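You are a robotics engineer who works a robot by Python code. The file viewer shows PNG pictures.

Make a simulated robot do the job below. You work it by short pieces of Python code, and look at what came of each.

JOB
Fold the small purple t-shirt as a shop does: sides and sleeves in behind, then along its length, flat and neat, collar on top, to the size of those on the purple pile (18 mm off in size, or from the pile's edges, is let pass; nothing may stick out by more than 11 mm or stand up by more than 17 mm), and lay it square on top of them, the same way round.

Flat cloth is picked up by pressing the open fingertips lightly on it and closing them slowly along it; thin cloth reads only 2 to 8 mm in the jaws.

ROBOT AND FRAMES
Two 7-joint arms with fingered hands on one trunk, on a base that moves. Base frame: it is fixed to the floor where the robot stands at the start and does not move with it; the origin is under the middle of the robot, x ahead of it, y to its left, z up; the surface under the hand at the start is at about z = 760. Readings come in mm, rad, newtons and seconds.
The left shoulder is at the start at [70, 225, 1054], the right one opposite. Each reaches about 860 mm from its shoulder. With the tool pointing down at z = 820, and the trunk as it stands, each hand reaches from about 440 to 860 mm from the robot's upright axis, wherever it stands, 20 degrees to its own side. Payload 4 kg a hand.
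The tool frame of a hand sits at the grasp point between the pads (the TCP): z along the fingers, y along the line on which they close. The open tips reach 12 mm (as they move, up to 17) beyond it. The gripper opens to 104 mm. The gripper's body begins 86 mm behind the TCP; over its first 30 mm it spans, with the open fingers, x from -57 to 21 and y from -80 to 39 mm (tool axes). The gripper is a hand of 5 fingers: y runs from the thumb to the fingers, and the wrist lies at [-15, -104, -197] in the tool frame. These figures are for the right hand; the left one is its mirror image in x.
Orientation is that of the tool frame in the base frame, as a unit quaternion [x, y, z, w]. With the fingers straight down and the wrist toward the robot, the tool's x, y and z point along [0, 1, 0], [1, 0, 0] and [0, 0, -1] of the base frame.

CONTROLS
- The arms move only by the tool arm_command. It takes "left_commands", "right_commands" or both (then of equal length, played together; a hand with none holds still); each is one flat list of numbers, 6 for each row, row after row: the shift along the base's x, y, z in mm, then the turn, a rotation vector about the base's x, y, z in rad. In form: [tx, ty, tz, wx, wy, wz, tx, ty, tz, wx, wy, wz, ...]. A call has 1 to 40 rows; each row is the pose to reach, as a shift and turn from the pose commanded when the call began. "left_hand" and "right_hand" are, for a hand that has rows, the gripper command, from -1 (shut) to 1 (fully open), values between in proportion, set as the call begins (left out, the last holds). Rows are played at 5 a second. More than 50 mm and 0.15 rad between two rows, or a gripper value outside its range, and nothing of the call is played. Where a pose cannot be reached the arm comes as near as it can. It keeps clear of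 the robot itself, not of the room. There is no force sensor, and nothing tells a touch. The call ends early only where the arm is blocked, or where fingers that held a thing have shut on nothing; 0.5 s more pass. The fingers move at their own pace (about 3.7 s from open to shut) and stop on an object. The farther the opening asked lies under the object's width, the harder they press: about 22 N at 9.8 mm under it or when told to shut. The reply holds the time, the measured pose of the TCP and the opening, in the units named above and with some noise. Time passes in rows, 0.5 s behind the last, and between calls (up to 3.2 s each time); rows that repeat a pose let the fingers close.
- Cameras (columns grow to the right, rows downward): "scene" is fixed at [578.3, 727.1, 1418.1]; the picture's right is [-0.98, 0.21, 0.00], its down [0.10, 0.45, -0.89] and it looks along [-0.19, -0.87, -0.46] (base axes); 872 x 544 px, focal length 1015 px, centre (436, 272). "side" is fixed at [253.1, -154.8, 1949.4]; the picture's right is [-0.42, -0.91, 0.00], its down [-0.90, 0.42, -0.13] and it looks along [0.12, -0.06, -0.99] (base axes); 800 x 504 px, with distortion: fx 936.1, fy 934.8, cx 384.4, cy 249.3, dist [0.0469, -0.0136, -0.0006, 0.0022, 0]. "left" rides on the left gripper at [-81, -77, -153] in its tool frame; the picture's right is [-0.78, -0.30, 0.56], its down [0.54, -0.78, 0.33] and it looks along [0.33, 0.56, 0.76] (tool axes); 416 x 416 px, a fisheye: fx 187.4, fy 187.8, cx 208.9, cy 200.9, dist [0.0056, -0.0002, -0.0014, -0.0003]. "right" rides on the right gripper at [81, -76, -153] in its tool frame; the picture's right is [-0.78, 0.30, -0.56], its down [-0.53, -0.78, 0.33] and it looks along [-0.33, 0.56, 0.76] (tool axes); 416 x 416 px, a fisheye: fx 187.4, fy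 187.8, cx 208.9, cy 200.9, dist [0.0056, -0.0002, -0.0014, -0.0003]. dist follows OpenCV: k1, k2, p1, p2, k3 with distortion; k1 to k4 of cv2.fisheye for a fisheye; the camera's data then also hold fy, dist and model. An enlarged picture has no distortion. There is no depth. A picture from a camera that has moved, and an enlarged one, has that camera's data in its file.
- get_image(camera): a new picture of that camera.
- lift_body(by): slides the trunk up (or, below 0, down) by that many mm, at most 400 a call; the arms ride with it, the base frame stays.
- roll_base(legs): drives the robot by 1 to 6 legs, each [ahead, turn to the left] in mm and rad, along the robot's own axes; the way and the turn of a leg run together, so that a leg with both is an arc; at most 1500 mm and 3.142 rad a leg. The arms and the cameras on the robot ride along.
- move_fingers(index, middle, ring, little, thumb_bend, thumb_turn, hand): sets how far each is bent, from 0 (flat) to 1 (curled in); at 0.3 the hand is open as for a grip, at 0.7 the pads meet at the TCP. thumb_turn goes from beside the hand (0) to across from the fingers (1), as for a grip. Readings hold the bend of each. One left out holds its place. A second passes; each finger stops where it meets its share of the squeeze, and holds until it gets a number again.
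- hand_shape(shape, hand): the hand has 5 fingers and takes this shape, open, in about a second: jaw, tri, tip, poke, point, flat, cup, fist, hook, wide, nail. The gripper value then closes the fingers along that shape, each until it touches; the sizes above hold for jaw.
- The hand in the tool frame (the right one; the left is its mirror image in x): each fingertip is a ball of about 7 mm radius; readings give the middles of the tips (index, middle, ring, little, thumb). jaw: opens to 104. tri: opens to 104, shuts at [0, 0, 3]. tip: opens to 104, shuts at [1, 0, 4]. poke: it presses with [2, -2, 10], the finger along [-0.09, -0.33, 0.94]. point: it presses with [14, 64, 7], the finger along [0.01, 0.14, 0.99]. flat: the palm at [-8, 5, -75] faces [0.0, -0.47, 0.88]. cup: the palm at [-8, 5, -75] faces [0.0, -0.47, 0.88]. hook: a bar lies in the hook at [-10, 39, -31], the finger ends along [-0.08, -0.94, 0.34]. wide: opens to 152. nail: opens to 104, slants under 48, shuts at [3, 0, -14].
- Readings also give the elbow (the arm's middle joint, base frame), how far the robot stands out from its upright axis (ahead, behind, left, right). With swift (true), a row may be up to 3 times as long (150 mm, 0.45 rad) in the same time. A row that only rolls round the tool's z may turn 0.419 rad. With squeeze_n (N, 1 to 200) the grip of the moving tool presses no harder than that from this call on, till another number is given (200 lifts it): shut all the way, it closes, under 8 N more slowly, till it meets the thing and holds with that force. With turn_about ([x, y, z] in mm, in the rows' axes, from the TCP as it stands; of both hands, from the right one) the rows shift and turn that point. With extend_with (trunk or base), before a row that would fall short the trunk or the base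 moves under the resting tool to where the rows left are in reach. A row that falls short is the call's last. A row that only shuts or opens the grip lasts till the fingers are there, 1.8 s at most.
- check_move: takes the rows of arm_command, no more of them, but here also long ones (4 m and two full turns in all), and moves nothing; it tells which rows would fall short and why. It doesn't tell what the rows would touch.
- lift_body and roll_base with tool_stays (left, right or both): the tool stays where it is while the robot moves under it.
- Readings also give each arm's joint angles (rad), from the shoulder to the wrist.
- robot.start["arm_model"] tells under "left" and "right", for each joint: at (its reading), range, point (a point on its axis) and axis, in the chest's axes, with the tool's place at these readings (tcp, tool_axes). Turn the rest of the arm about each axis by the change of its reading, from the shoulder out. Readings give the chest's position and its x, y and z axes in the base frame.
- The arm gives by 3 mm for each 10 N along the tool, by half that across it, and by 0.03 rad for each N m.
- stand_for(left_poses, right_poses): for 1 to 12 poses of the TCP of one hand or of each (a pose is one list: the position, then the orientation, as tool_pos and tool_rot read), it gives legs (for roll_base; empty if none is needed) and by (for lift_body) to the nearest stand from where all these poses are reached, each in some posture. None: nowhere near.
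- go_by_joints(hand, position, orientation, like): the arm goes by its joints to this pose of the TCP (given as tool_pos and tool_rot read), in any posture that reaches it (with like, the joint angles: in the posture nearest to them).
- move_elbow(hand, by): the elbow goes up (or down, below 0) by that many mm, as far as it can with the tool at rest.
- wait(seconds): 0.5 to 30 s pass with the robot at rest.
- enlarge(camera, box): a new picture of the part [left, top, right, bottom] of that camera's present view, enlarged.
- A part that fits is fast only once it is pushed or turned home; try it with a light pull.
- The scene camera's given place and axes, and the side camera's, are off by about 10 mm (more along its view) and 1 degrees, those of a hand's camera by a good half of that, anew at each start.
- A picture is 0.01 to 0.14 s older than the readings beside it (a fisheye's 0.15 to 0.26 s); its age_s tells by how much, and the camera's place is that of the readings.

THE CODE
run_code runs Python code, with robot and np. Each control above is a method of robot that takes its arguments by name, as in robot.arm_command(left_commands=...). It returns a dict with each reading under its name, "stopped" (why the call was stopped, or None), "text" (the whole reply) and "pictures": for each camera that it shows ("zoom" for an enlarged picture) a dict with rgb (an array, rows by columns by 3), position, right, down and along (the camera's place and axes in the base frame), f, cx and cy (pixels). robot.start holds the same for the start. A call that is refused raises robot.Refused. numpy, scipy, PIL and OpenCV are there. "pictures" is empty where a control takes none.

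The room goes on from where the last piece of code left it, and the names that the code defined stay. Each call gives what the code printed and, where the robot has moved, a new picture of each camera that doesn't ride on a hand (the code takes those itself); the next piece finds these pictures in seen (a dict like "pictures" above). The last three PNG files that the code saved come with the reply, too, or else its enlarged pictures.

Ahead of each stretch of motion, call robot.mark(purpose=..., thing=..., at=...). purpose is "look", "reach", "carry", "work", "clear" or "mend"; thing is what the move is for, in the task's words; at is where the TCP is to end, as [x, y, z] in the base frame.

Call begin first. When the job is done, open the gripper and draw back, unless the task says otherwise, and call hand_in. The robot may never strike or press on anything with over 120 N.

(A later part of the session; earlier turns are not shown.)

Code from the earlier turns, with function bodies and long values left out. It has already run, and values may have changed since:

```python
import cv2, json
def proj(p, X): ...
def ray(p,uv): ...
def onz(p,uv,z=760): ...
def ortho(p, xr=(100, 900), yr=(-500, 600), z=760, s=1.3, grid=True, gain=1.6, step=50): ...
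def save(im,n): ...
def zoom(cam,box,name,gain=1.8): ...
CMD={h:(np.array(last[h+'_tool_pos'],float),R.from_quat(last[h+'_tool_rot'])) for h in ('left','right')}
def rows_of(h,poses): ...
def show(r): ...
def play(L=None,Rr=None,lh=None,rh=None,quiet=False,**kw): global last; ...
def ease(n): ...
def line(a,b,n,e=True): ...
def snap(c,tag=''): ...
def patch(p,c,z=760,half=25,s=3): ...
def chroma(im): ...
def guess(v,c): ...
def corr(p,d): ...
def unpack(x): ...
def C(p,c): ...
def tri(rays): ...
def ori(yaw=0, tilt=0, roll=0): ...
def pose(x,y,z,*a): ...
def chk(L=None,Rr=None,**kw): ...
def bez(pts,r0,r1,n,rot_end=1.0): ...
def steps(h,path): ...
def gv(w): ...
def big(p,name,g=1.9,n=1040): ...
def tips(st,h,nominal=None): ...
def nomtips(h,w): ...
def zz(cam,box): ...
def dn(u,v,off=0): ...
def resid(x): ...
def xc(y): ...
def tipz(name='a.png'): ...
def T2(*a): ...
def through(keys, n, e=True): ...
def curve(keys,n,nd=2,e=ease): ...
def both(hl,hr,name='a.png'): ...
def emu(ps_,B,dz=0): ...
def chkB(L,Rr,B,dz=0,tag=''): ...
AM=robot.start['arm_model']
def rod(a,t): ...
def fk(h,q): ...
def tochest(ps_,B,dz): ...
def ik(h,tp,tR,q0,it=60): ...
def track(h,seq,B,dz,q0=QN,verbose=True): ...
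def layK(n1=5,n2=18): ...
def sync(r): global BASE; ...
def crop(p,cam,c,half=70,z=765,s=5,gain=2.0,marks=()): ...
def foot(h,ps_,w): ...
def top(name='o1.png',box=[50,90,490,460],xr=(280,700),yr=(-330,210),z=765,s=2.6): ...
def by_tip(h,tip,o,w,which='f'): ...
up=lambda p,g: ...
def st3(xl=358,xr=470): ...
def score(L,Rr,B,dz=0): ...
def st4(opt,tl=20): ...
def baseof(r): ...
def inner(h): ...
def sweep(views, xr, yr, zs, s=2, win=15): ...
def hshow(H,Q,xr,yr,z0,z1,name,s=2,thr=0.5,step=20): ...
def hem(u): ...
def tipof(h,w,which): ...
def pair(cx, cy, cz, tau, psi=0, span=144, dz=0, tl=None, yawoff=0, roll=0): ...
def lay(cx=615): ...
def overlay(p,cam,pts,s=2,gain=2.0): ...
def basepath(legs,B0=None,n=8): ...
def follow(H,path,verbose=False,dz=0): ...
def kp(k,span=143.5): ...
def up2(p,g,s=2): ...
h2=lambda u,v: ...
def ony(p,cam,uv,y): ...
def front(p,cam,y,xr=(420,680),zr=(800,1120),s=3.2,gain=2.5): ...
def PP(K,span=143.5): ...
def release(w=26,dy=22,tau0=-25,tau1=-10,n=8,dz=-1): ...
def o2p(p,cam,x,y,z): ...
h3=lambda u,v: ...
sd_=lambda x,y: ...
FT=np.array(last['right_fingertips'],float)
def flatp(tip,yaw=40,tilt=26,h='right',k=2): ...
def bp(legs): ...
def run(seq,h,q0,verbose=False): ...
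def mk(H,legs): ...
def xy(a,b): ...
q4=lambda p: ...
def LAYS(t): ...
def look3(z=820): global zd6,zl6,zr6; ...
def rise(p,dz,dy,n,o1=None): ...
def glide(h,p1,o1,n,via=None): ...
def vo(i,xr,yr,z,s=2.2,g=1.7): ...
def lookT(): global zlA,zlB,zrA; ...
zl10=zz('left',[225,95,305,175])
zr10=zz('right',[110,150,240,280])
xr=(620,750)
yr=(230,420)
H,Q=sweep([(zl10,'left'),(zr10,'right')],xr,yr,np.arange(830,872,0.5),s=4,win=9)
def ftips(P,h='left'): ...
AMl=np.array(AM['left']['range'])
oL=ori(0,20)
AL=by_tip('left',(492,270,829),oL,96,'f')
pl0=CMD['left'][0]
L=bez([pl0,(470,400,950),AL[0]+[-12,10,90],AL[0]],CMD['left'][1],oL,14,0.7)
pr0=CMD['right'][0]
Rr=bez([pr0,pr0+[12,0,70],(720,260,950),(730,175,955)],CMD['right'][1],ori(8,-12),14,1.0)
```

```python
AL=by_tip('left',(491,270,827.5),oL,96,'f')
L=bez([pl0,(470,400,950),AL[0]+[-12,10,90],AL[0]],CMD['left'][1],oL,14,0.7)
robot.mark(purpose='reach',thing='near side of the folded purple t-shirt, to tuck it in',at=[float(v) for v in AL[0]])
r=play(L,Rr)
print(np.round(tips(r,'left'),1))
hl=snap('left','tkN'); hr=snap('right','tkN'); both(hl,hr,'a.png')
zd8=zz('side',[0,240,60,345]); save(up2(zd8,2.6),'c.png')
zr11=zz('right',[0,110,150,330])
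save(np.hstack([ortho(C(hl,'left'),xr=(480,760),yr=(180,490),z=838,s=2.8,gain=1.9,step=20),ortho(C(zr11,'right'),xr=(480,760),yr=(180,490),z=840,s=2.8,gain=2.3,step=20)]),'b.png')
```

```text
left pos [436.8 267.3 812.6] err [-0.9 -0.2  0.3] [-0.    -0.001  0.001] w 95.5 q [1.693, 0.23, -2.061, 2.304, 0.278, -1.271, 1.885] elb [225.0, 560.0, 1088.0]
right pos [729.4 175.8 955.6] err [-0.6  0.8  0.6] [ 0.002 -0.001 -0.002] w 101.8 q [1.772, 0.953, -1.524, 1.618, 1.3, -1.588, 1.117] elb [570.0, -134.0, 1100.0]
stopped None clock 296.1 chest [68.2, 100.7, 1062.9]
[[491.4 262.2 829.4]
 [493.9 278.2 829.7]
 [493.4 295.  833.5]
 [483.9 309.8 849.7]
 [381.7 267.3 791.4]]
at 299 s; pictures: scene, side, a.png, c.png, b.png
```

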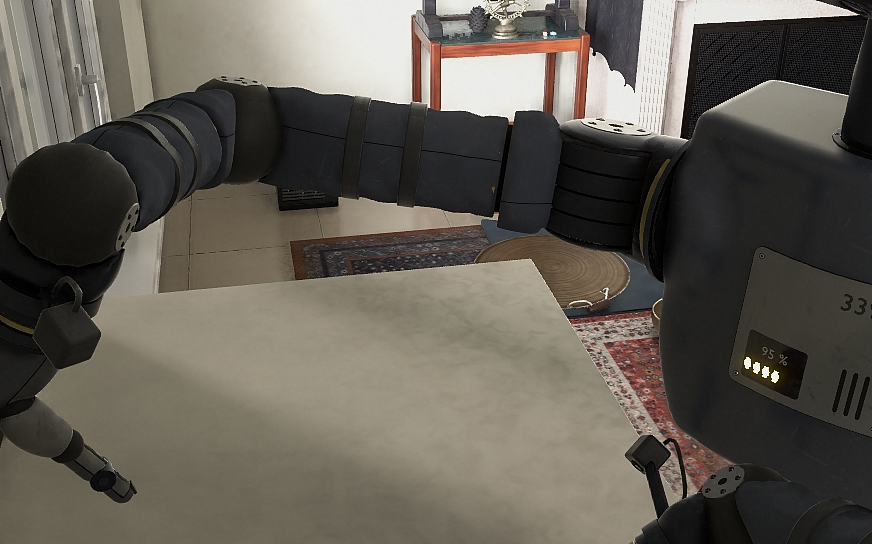

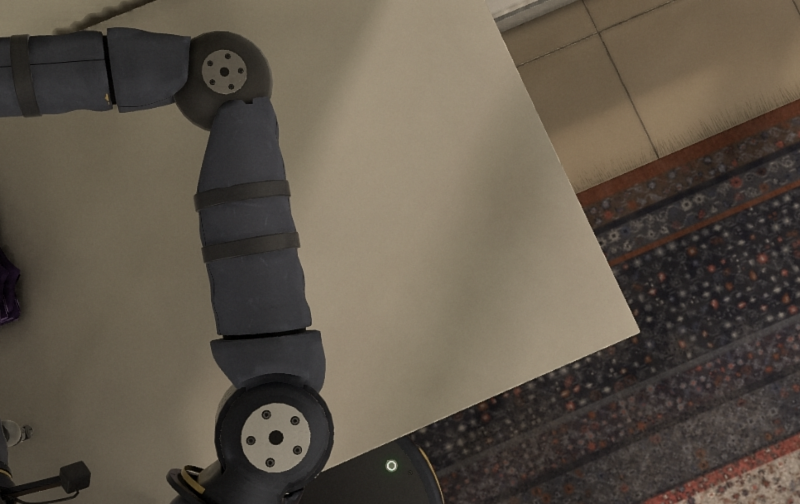

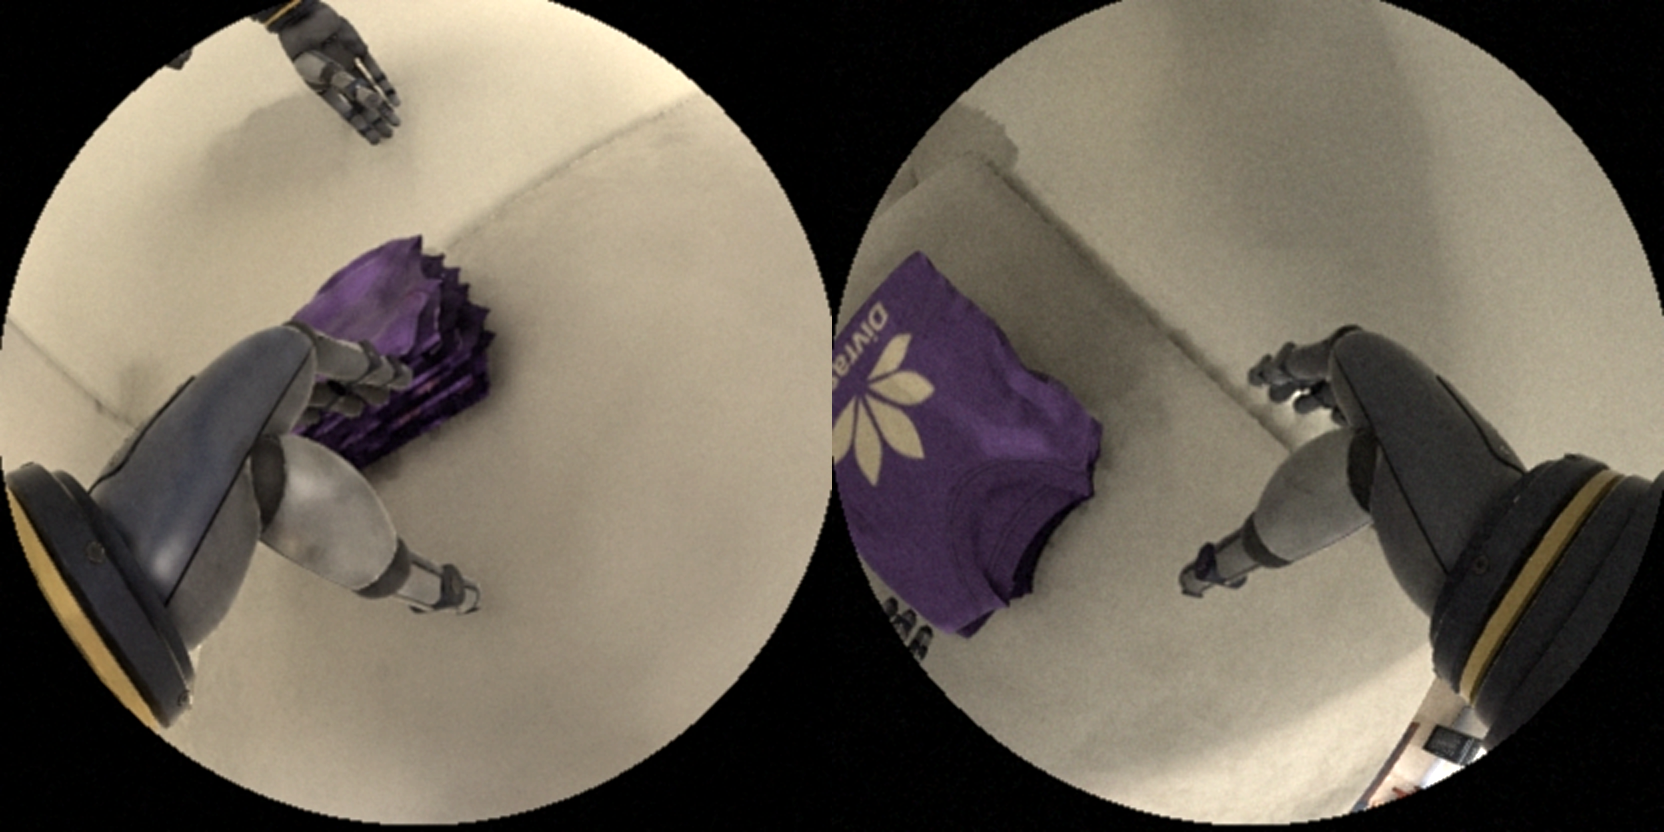

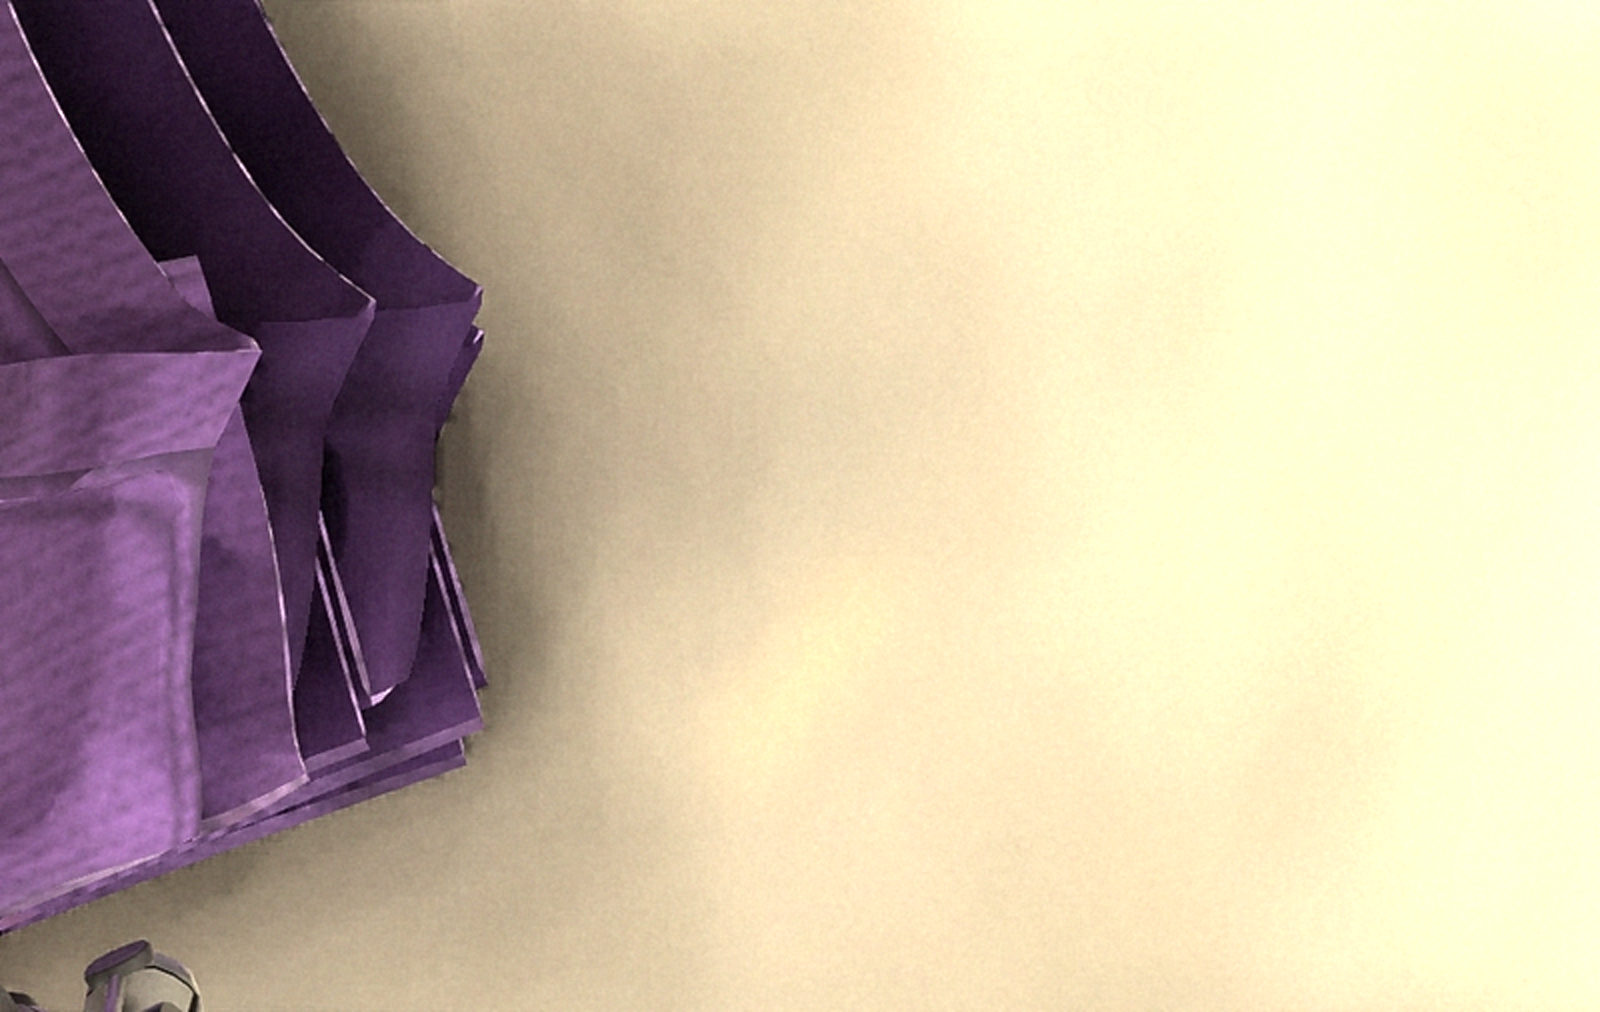

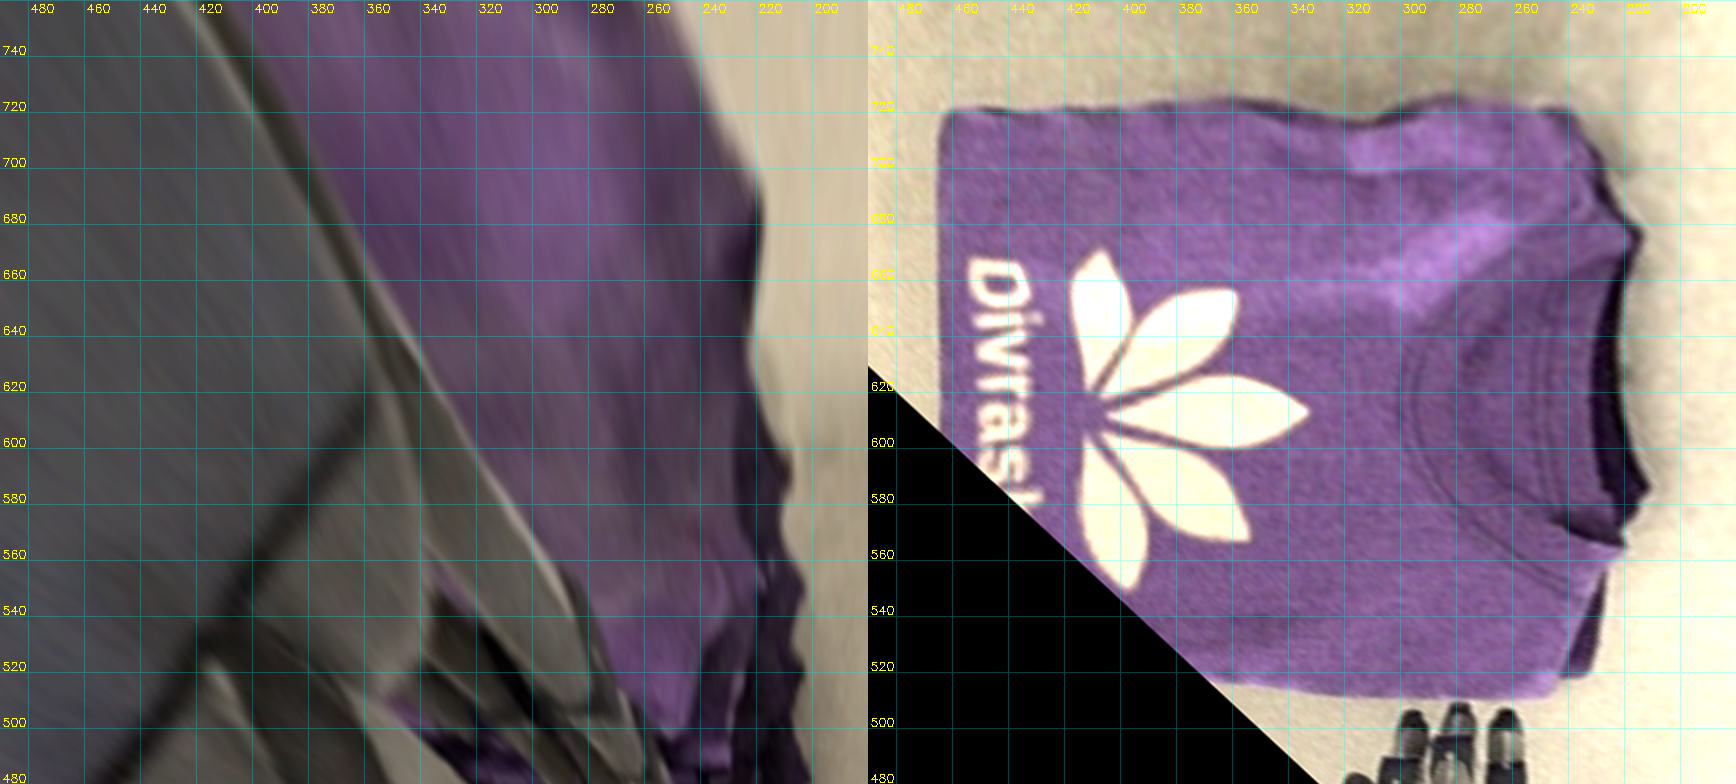

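```python
zl11=zz('left',[140,105,260,235]); save(up2(zl11,2.6,2),'a.png'); print(np.round(C(zl11,'left')['position']))
def elev(p,x,yr,zr,s=8,gain=2.6,step=10):
    H=int((zr[1]-zr[0])*s); W=int((yr[1]-yr[0])*s)
    zs=zr[1]-np.arange(H)/s; ys=yr[1]-np.arange(W)/s
    Z,Y=np.meshgrid(zs,ys,indexing='ij'); X=np.stack([np.full((H,W),x),Y,Z],-1)
    uv=proj(p,X).astype(np.float32)
    im=np.clip(cv2.remap(np.ascontiguousarray(p['rgb']),uv[...,0],uv[...,1],cv2.INTER_CUBIC).astype(float)*gain,0,255).astype(np.uint8).copy(); ov=im.copy()
    for z in range(zr[0],zr[1]+1,step):
        r_=int((zr[1]-z)*s); cv2.line(ov,(0,r_),(W,r_),(0,255,255),1); cv2.putText(im,str(z),(2,r_-2),0,0.45,(255,255,0),1); cv2.putText(ov,str(z),(2,r_-2),0,0.45,(255,255,0),1)
    for y in range(yr[0],yr[1]+1,step):
        c=int((yr[1]-y)*s); cv2.line(ov,(c,0),(c,H),(0,255,255),1); cv2.putText(im,str(y),(c+2,12),0,0.45,(255,255,0),1); cv2.putText(ov,str(y),(c+2,12),0,0.45,(255,255,0),1)
    return cv2.addWeighted(im,0.75,ov,0.25,0)
save(np.vstack([elev(C(zl11,'left'),512,(200,380),(780,860)),elev(C(zl11,'left'),705,(200,380),(820,880))]),'b.png')
```

```text
[322. 193. 924.]
at 301 s; pictures: a.png, b.png
```

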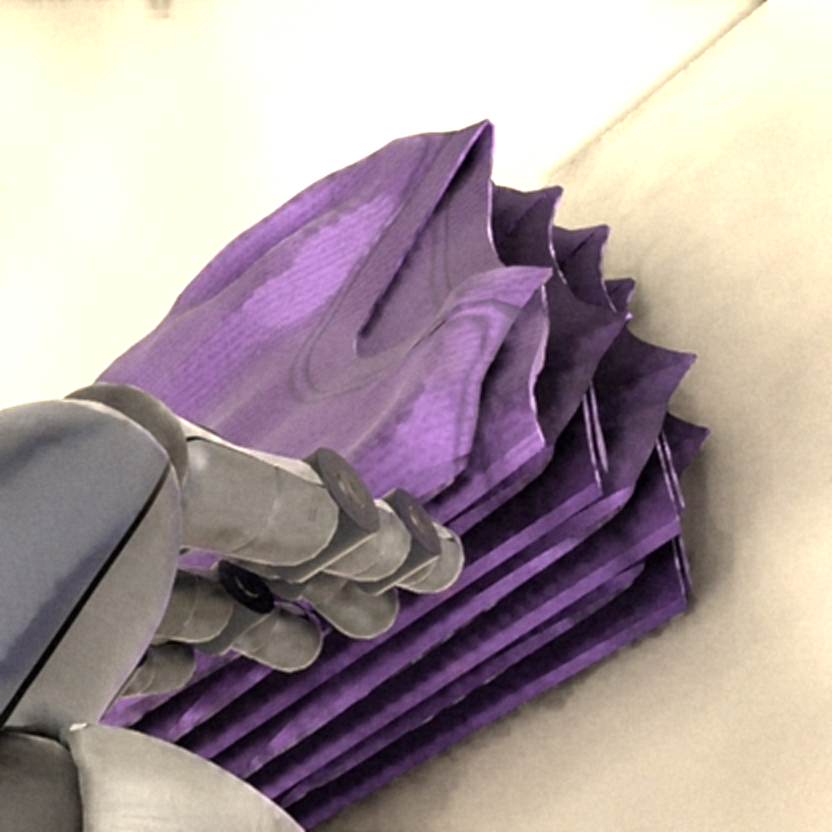

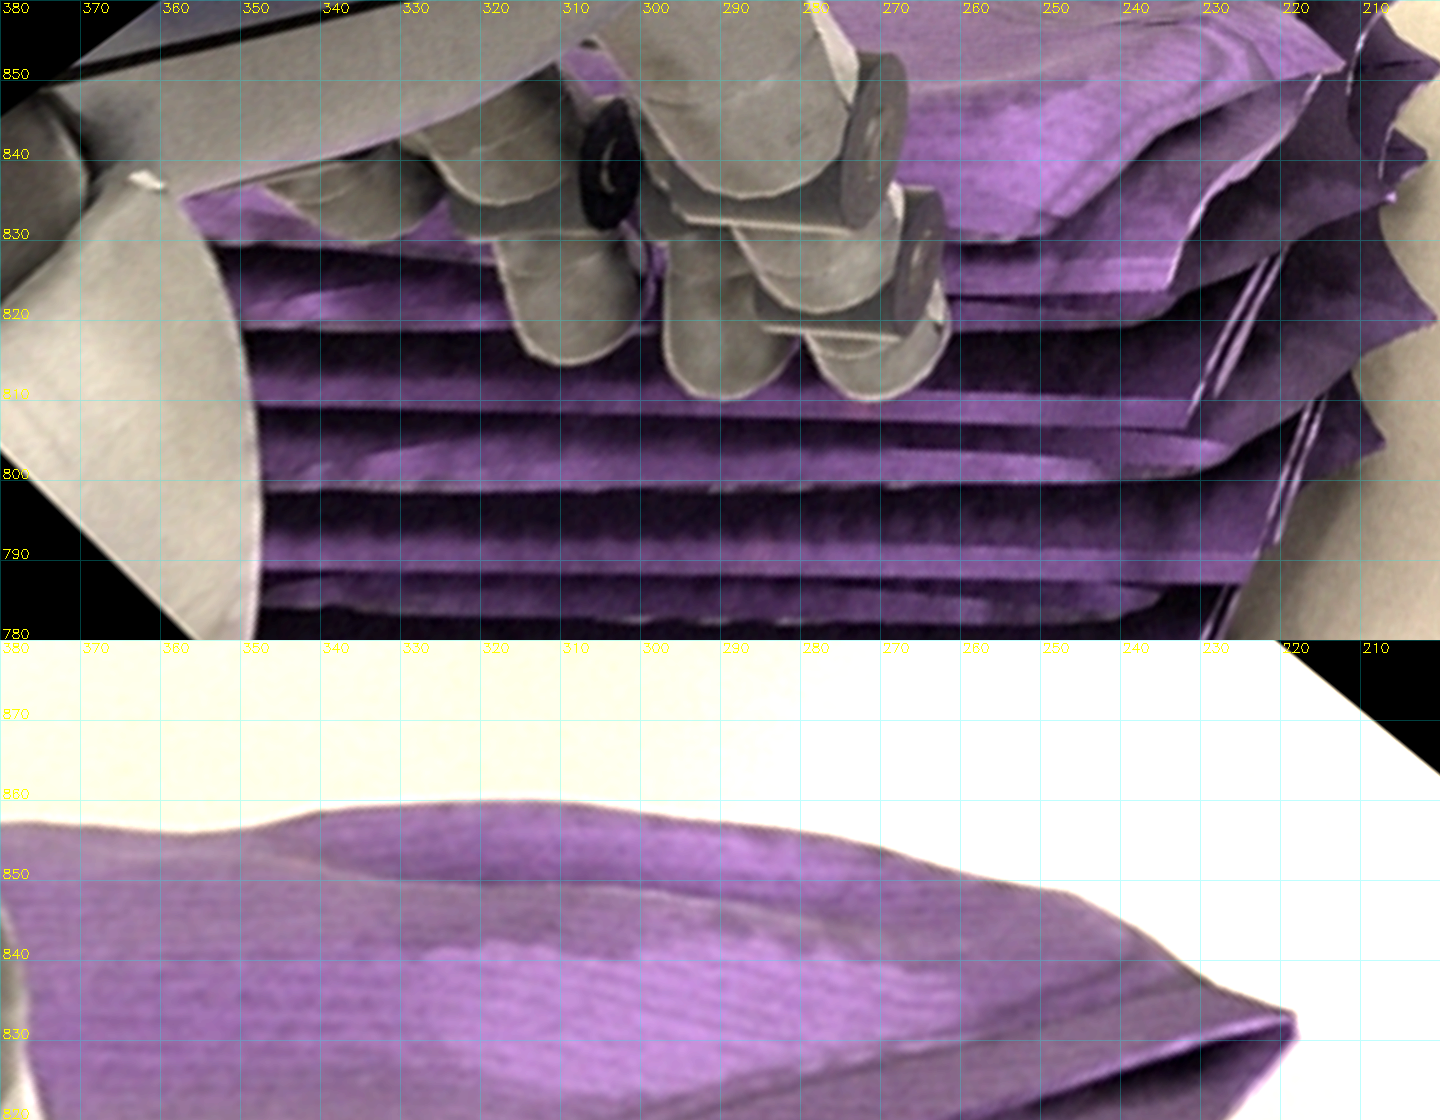

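```python
keys=[(496,827.5),(501,827.5),(505,827.5),(509,828),(513,828),(517,828.5),(520,829),(522,829),(521,829),(516,829),(509,829),(501,829),(492,830)]
L=[by_tip('left',(x,270,z),oL,96,'f') for x,z in keys]
robot.mark(purpose='work',thing='tuck in the near side of the folded purple t-shirt',at=[float(v) for v in L[7][0]])
r=play(L,None)
print(np.round(tips(r,'left'),1))
zl11=zz('left',[140,105,260,235]); zr11=zz('right',[0,110,150,330]); zd8=zz('side',[0,240,60,345])
save(np.hstack([up2(zl11,2.6,2),cv2.resize(ortho(C(zd8,'side'),xr=(490,600),yr=(190,290),z=830,s=7,gain=2.2,step=10),(756,832))]),'a.png')
save(np.vstack([elev(C(zl11,'left'),516,(200,380),(790,860)),elev(C(zl11,'left'),705,(200,380),(820,880))]),'c.png')
save(ortho(C(zr11,'right'),xr=(480,760),yr=(180,490),z=838,s=3.4,gain=2.3,step=20),'b.png')
```

```text
left pos [438.5 268.1 815.1] err [-0.2  0.6  0.3] [ 0.    -0.001  0.   ] w 95.5 q [1.695, 0.237, -2.051, 2.302, 0.286, -1.267, 1.874] elb [223.0, 561.0, 1088.0]
right pos [729.3 175.7 955.5] err [-0.7  0.7  0.5] [-0.     0.001 -0.004] w 101.8 q [1.772, 0.953, -1.524, 1.616, 1.302, -1.59, 1.117] elb [570.0, -134.0, 1100.0]
stopped None clock 304.2 chest [68.0, 100.7, 1062.4]
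[[493.1 262.9 831.9]
 [495.6 278.9 832.2]
 [495.2 295.7 836. ]
 [485.6 310.5 852.2]
 [383.5 268.2 793.8]]
at 305 s; pictures: scene, side, a.png, c.png, b.png
```

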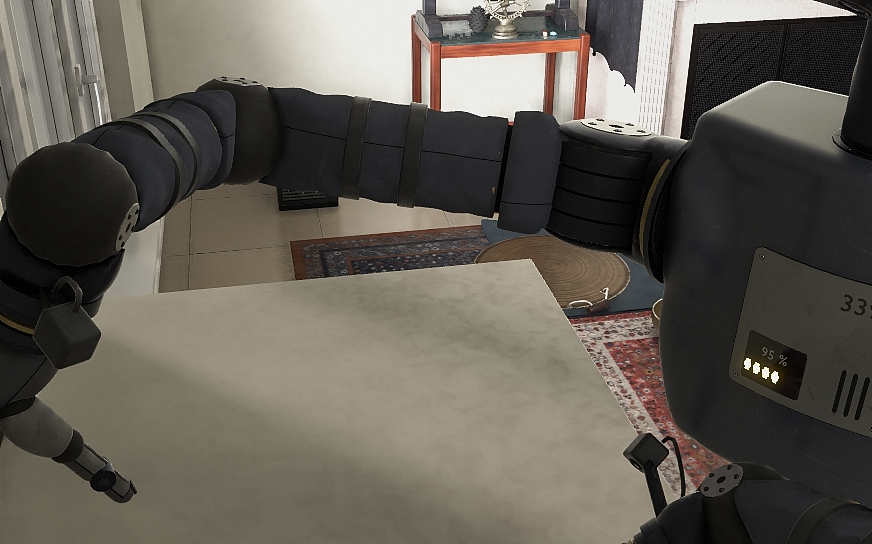

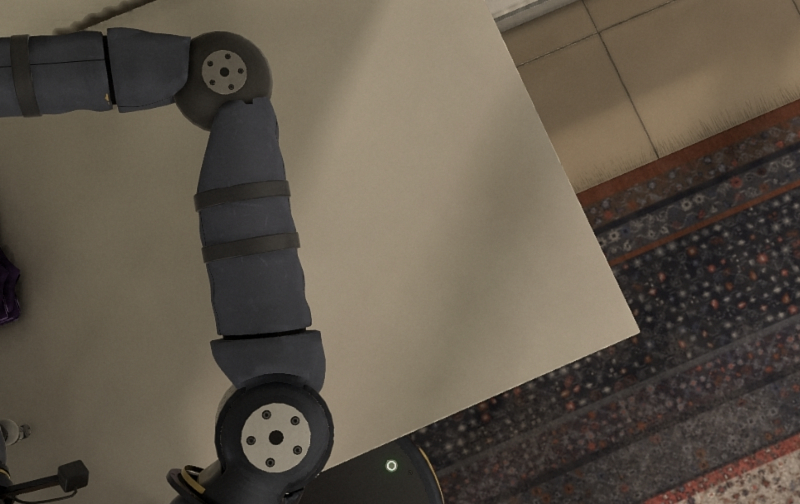

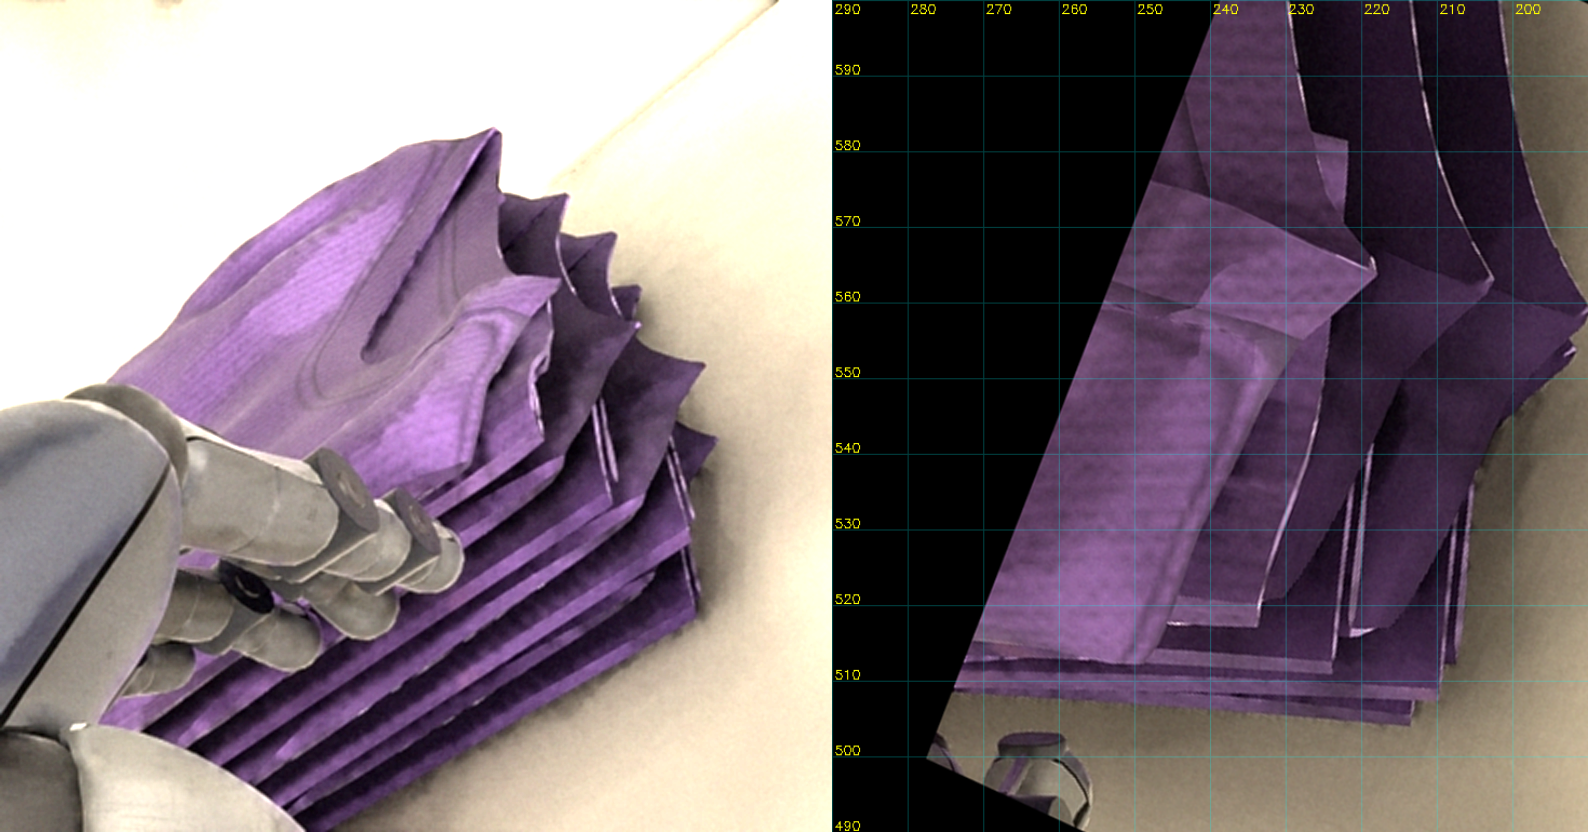

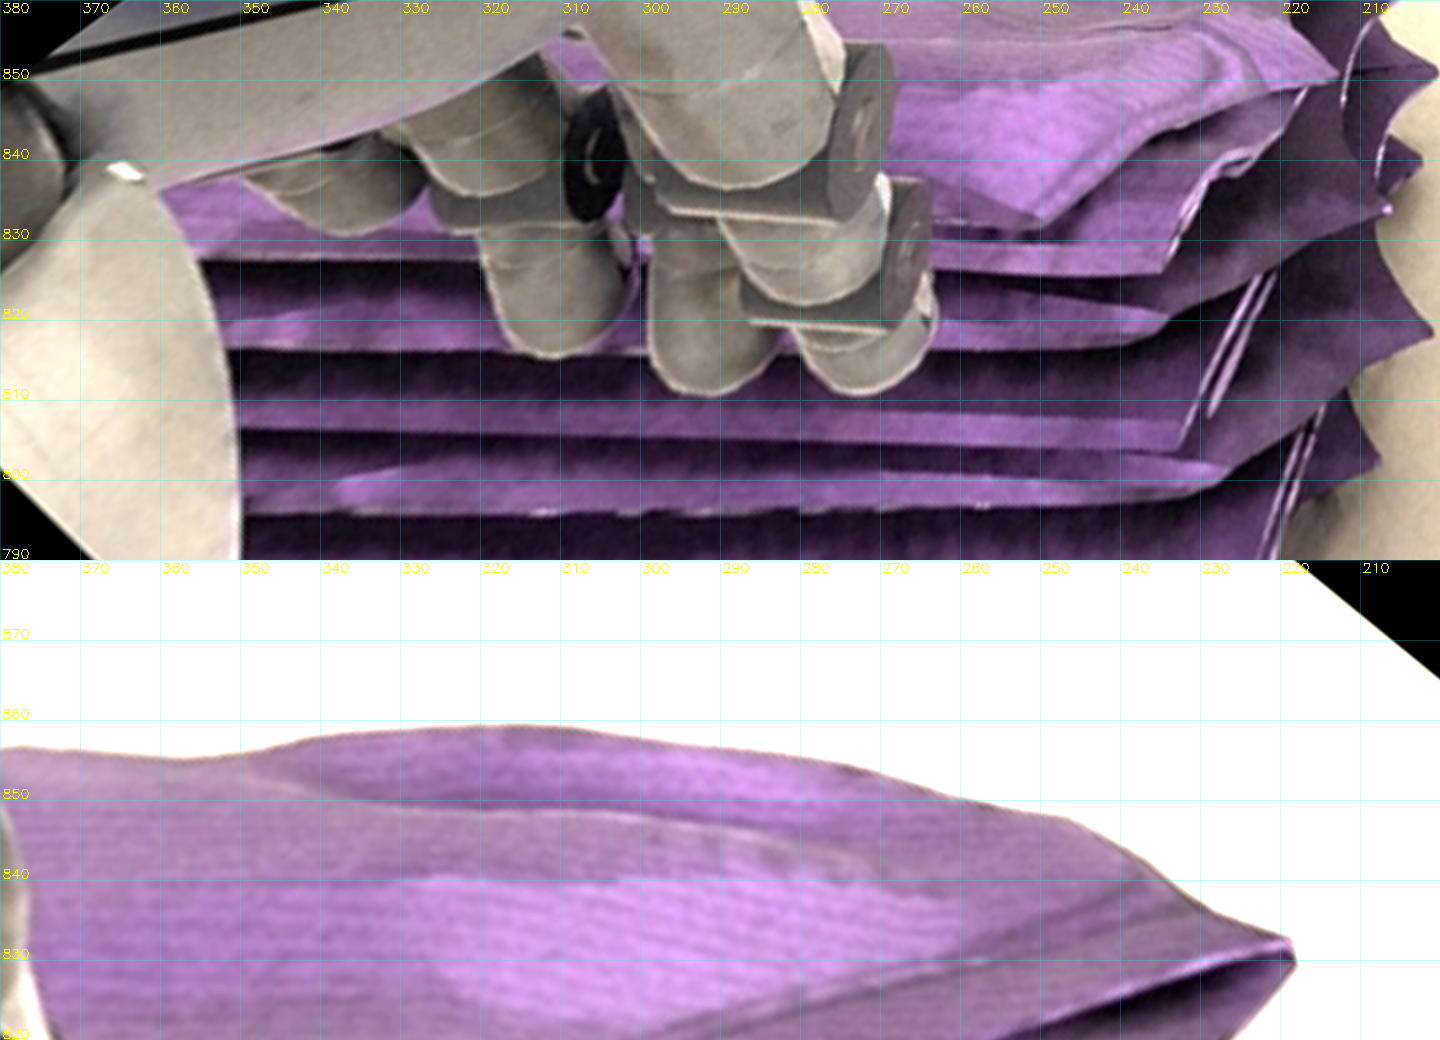

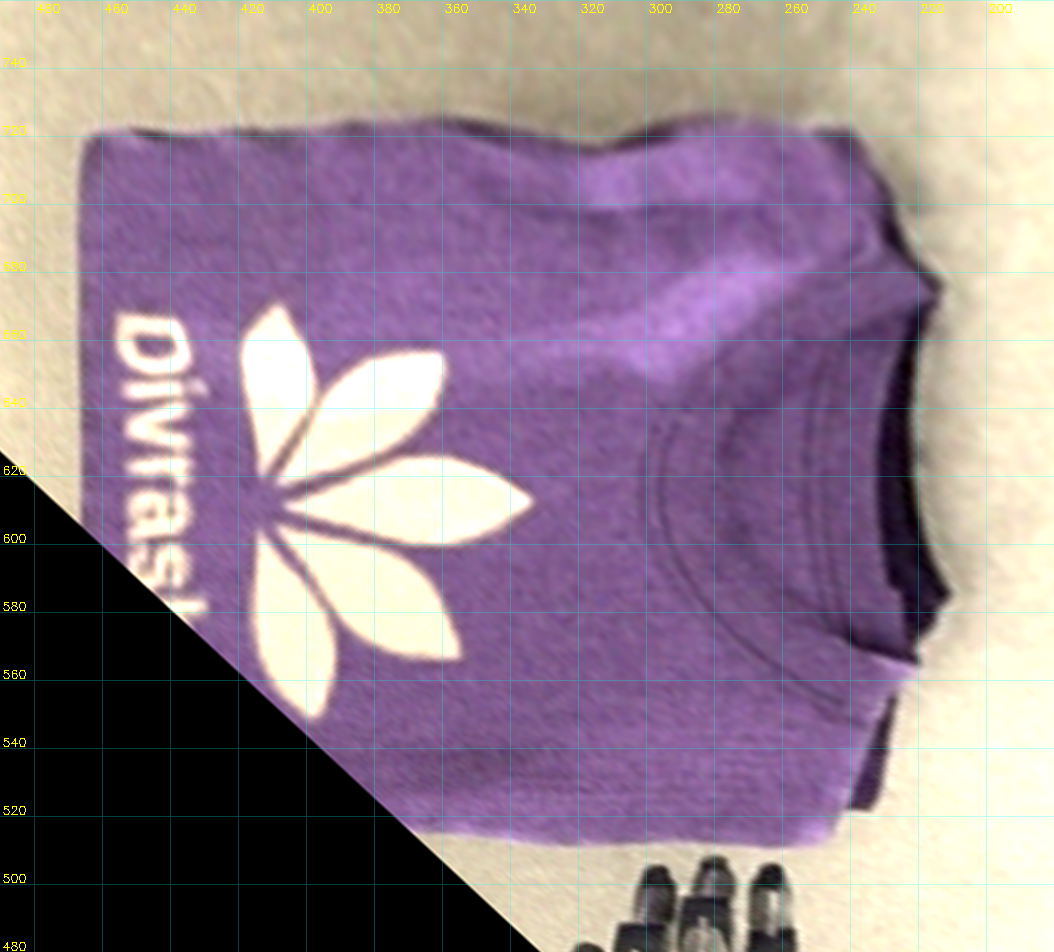

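```python
TL=23
def fp(x,y,z,tilt=TL,yaw=0): return flatp((x,y,z),yaw,tilt,'left',1)
p0=CMD['left'][0]
H0=fp(640,283,905)
L=bez([p0,p0+[0,0,75],H0[0]+[-40,0,25],H0[0]+[-20,0,25]],CMD['left'][1],H0[1],8)
print(np.round([p[0]+p[1].apply([0,55,4]) for p in L])); print(np.round([p[0]+p[1].apply([0,-60,2]) for p in L]))
print(steps('left',L)); t=chk(L,None)
```

```text
[[492. 268. 841.]
 [495. 268. 856.]
 [504. 268. 873.]
 [519. 269. 886.]
 [539. 270. 892.]
 [557. 271. 894.]
 [572. 271. 894.]
 [583. 272. 893.]]
[[384. 268. 803.]
 [387. 268. 817.]
 [396. 268. 833.]
 [412. 269. 845.]
 [432. 270. 851.]
 [450. 271. 852.]
 [466. 271. 851.]
 [476. 272. 850.]]
(np.float64(20.5), 0.008)
every row is in reach
left fingertips at the last pose, as now bent (base frame): [[585.0, 266.0, 896.0], [586.0, 283.0, 895.0], [585.0, 300.0, 900.0], [575.0, 315.0, 916.0], [476.0, 272.0, 852.0]]
at 307 s; pictures: scene, side
```

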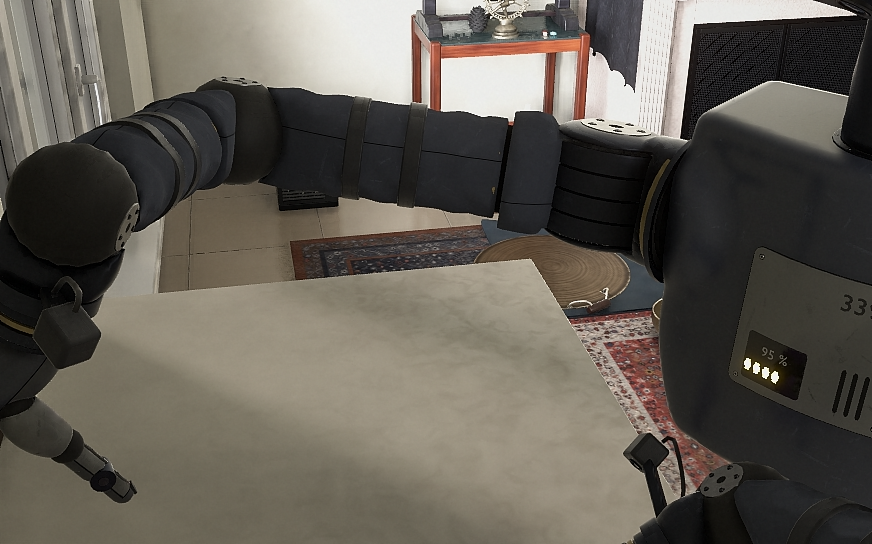

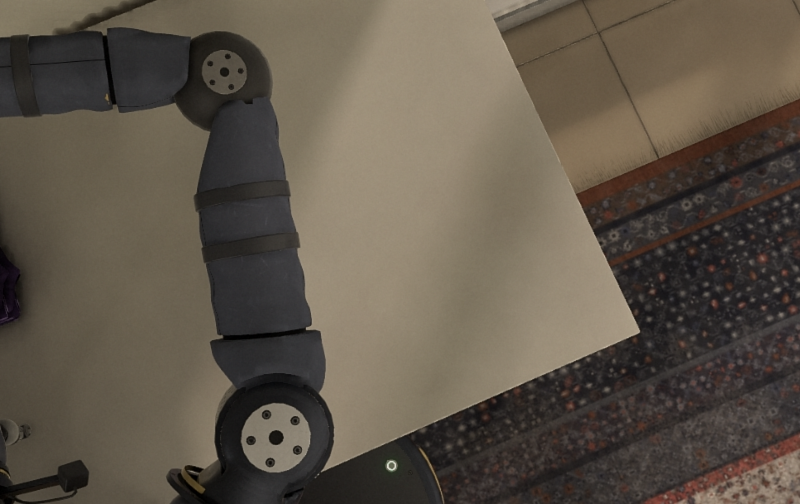

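```python
L=bez([p0,p0+[0,0,90],H0[0]+[-45,0,50],H0[0]+[-20,0,50]],CMD['left'][1],H0[1],7)
P1=fp(719,296,834)
robot.mark(purpose='reach',thing='far strip of the folded purple t-shirt, to pat it flat',at=[float(v) for v in P1[0]])
r=play(L,None,quiet=True)
r=robot.hand_shape(shape='flat',hand='left'); last=r; print(r['left_fingertips'],r['left_tool_pos'],r['stopped'])
p0=CMD['left'][0]
Ht=fp(726,296,872)
L=bez([p0,Ht[0]+[-20,0,45],Ht[0]+[0,0,25],Ht[0]],CMD['left'][1],Ht[1],7)
L+=[fp(726,296,863),fp(725,296,856),fp(723.5,296,849),fp(722,296,843),fp(720.5,296,838),fp(720,296,834),fp(720,296,834),fp(720,296,834),fp(720,296,842),fp(720,296,856),fp(720,300,872),fp(721,315,882)]
print(steps('left',L)); t=chk(L,None)
if t.startswith('every'):
    robot.mark(purpose='work',thing='pat the far strip of the folded purple t-shirt flat',at=[float(v) for v in P1[0]])
    r=play(L,None)
    print(np.round(tips(r,'left'),1))
    hl=snap('left','pat2'); hr=snap('right','pat2'); both(hl,hr,'a.png')
    zr11=zz('right',[0,110,150,330])
    save(np.hstack([ortho(C(zr11,'right'),xr=(480,760),yr=(180,490),z=840,s=2.8,gain=2.3,step=20)]),'b.png')
```

```text
[[-11.1, 93.7, -19.8], [11.4, 104.8, -17.9], [32.4, 91.8, -19.3], [53.8, 74.4, -33.8], [-45.4, 53.0, -45.1]] [530.4, 271.4, 901.2] None
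(np.float64(25.9), 0.0)
every row is in reach
left fingertips at the last pose, as now bent (base frame): [[709.0, 293.0, 883.0], [721.0, 315.0, 886.0], [709.0, 336.0, 882.0], [686.0, 358.0, 888.0], [662.0, 259.0, 890.0]]
left pos [631.5 303.3 827.9] err [-0.3 -0.3  0.4] [-0.001  0.001 -0.   ] w 0.0 q [1.677, 0.082, -1.984, 1.607, 0.447, -0.777, 1.635] elb [258.0, 523.0, 1085.0]
right pos [729.4 175.6 955.6] err [-0.6  0.6  0.6] [-0.     0.001 -0.004] w 101.8 q [1.773, 0.953, -1.524, 1.616, 1.302, -1.59, 1.117] elb [570.0, -134.0, 1100.0]
stopped None clock 314.7 chest [68.1, 100.7, 1062.2]
[[708.6 292.9 883.9]
 [722.  315.1 886.6]
 [711.6 336.6 885.8]
 [687.2 358.4 890.1]
 [665.8 263.6 892.9]]
at 315 s; pictures: scene, side, a.png, b.png
```

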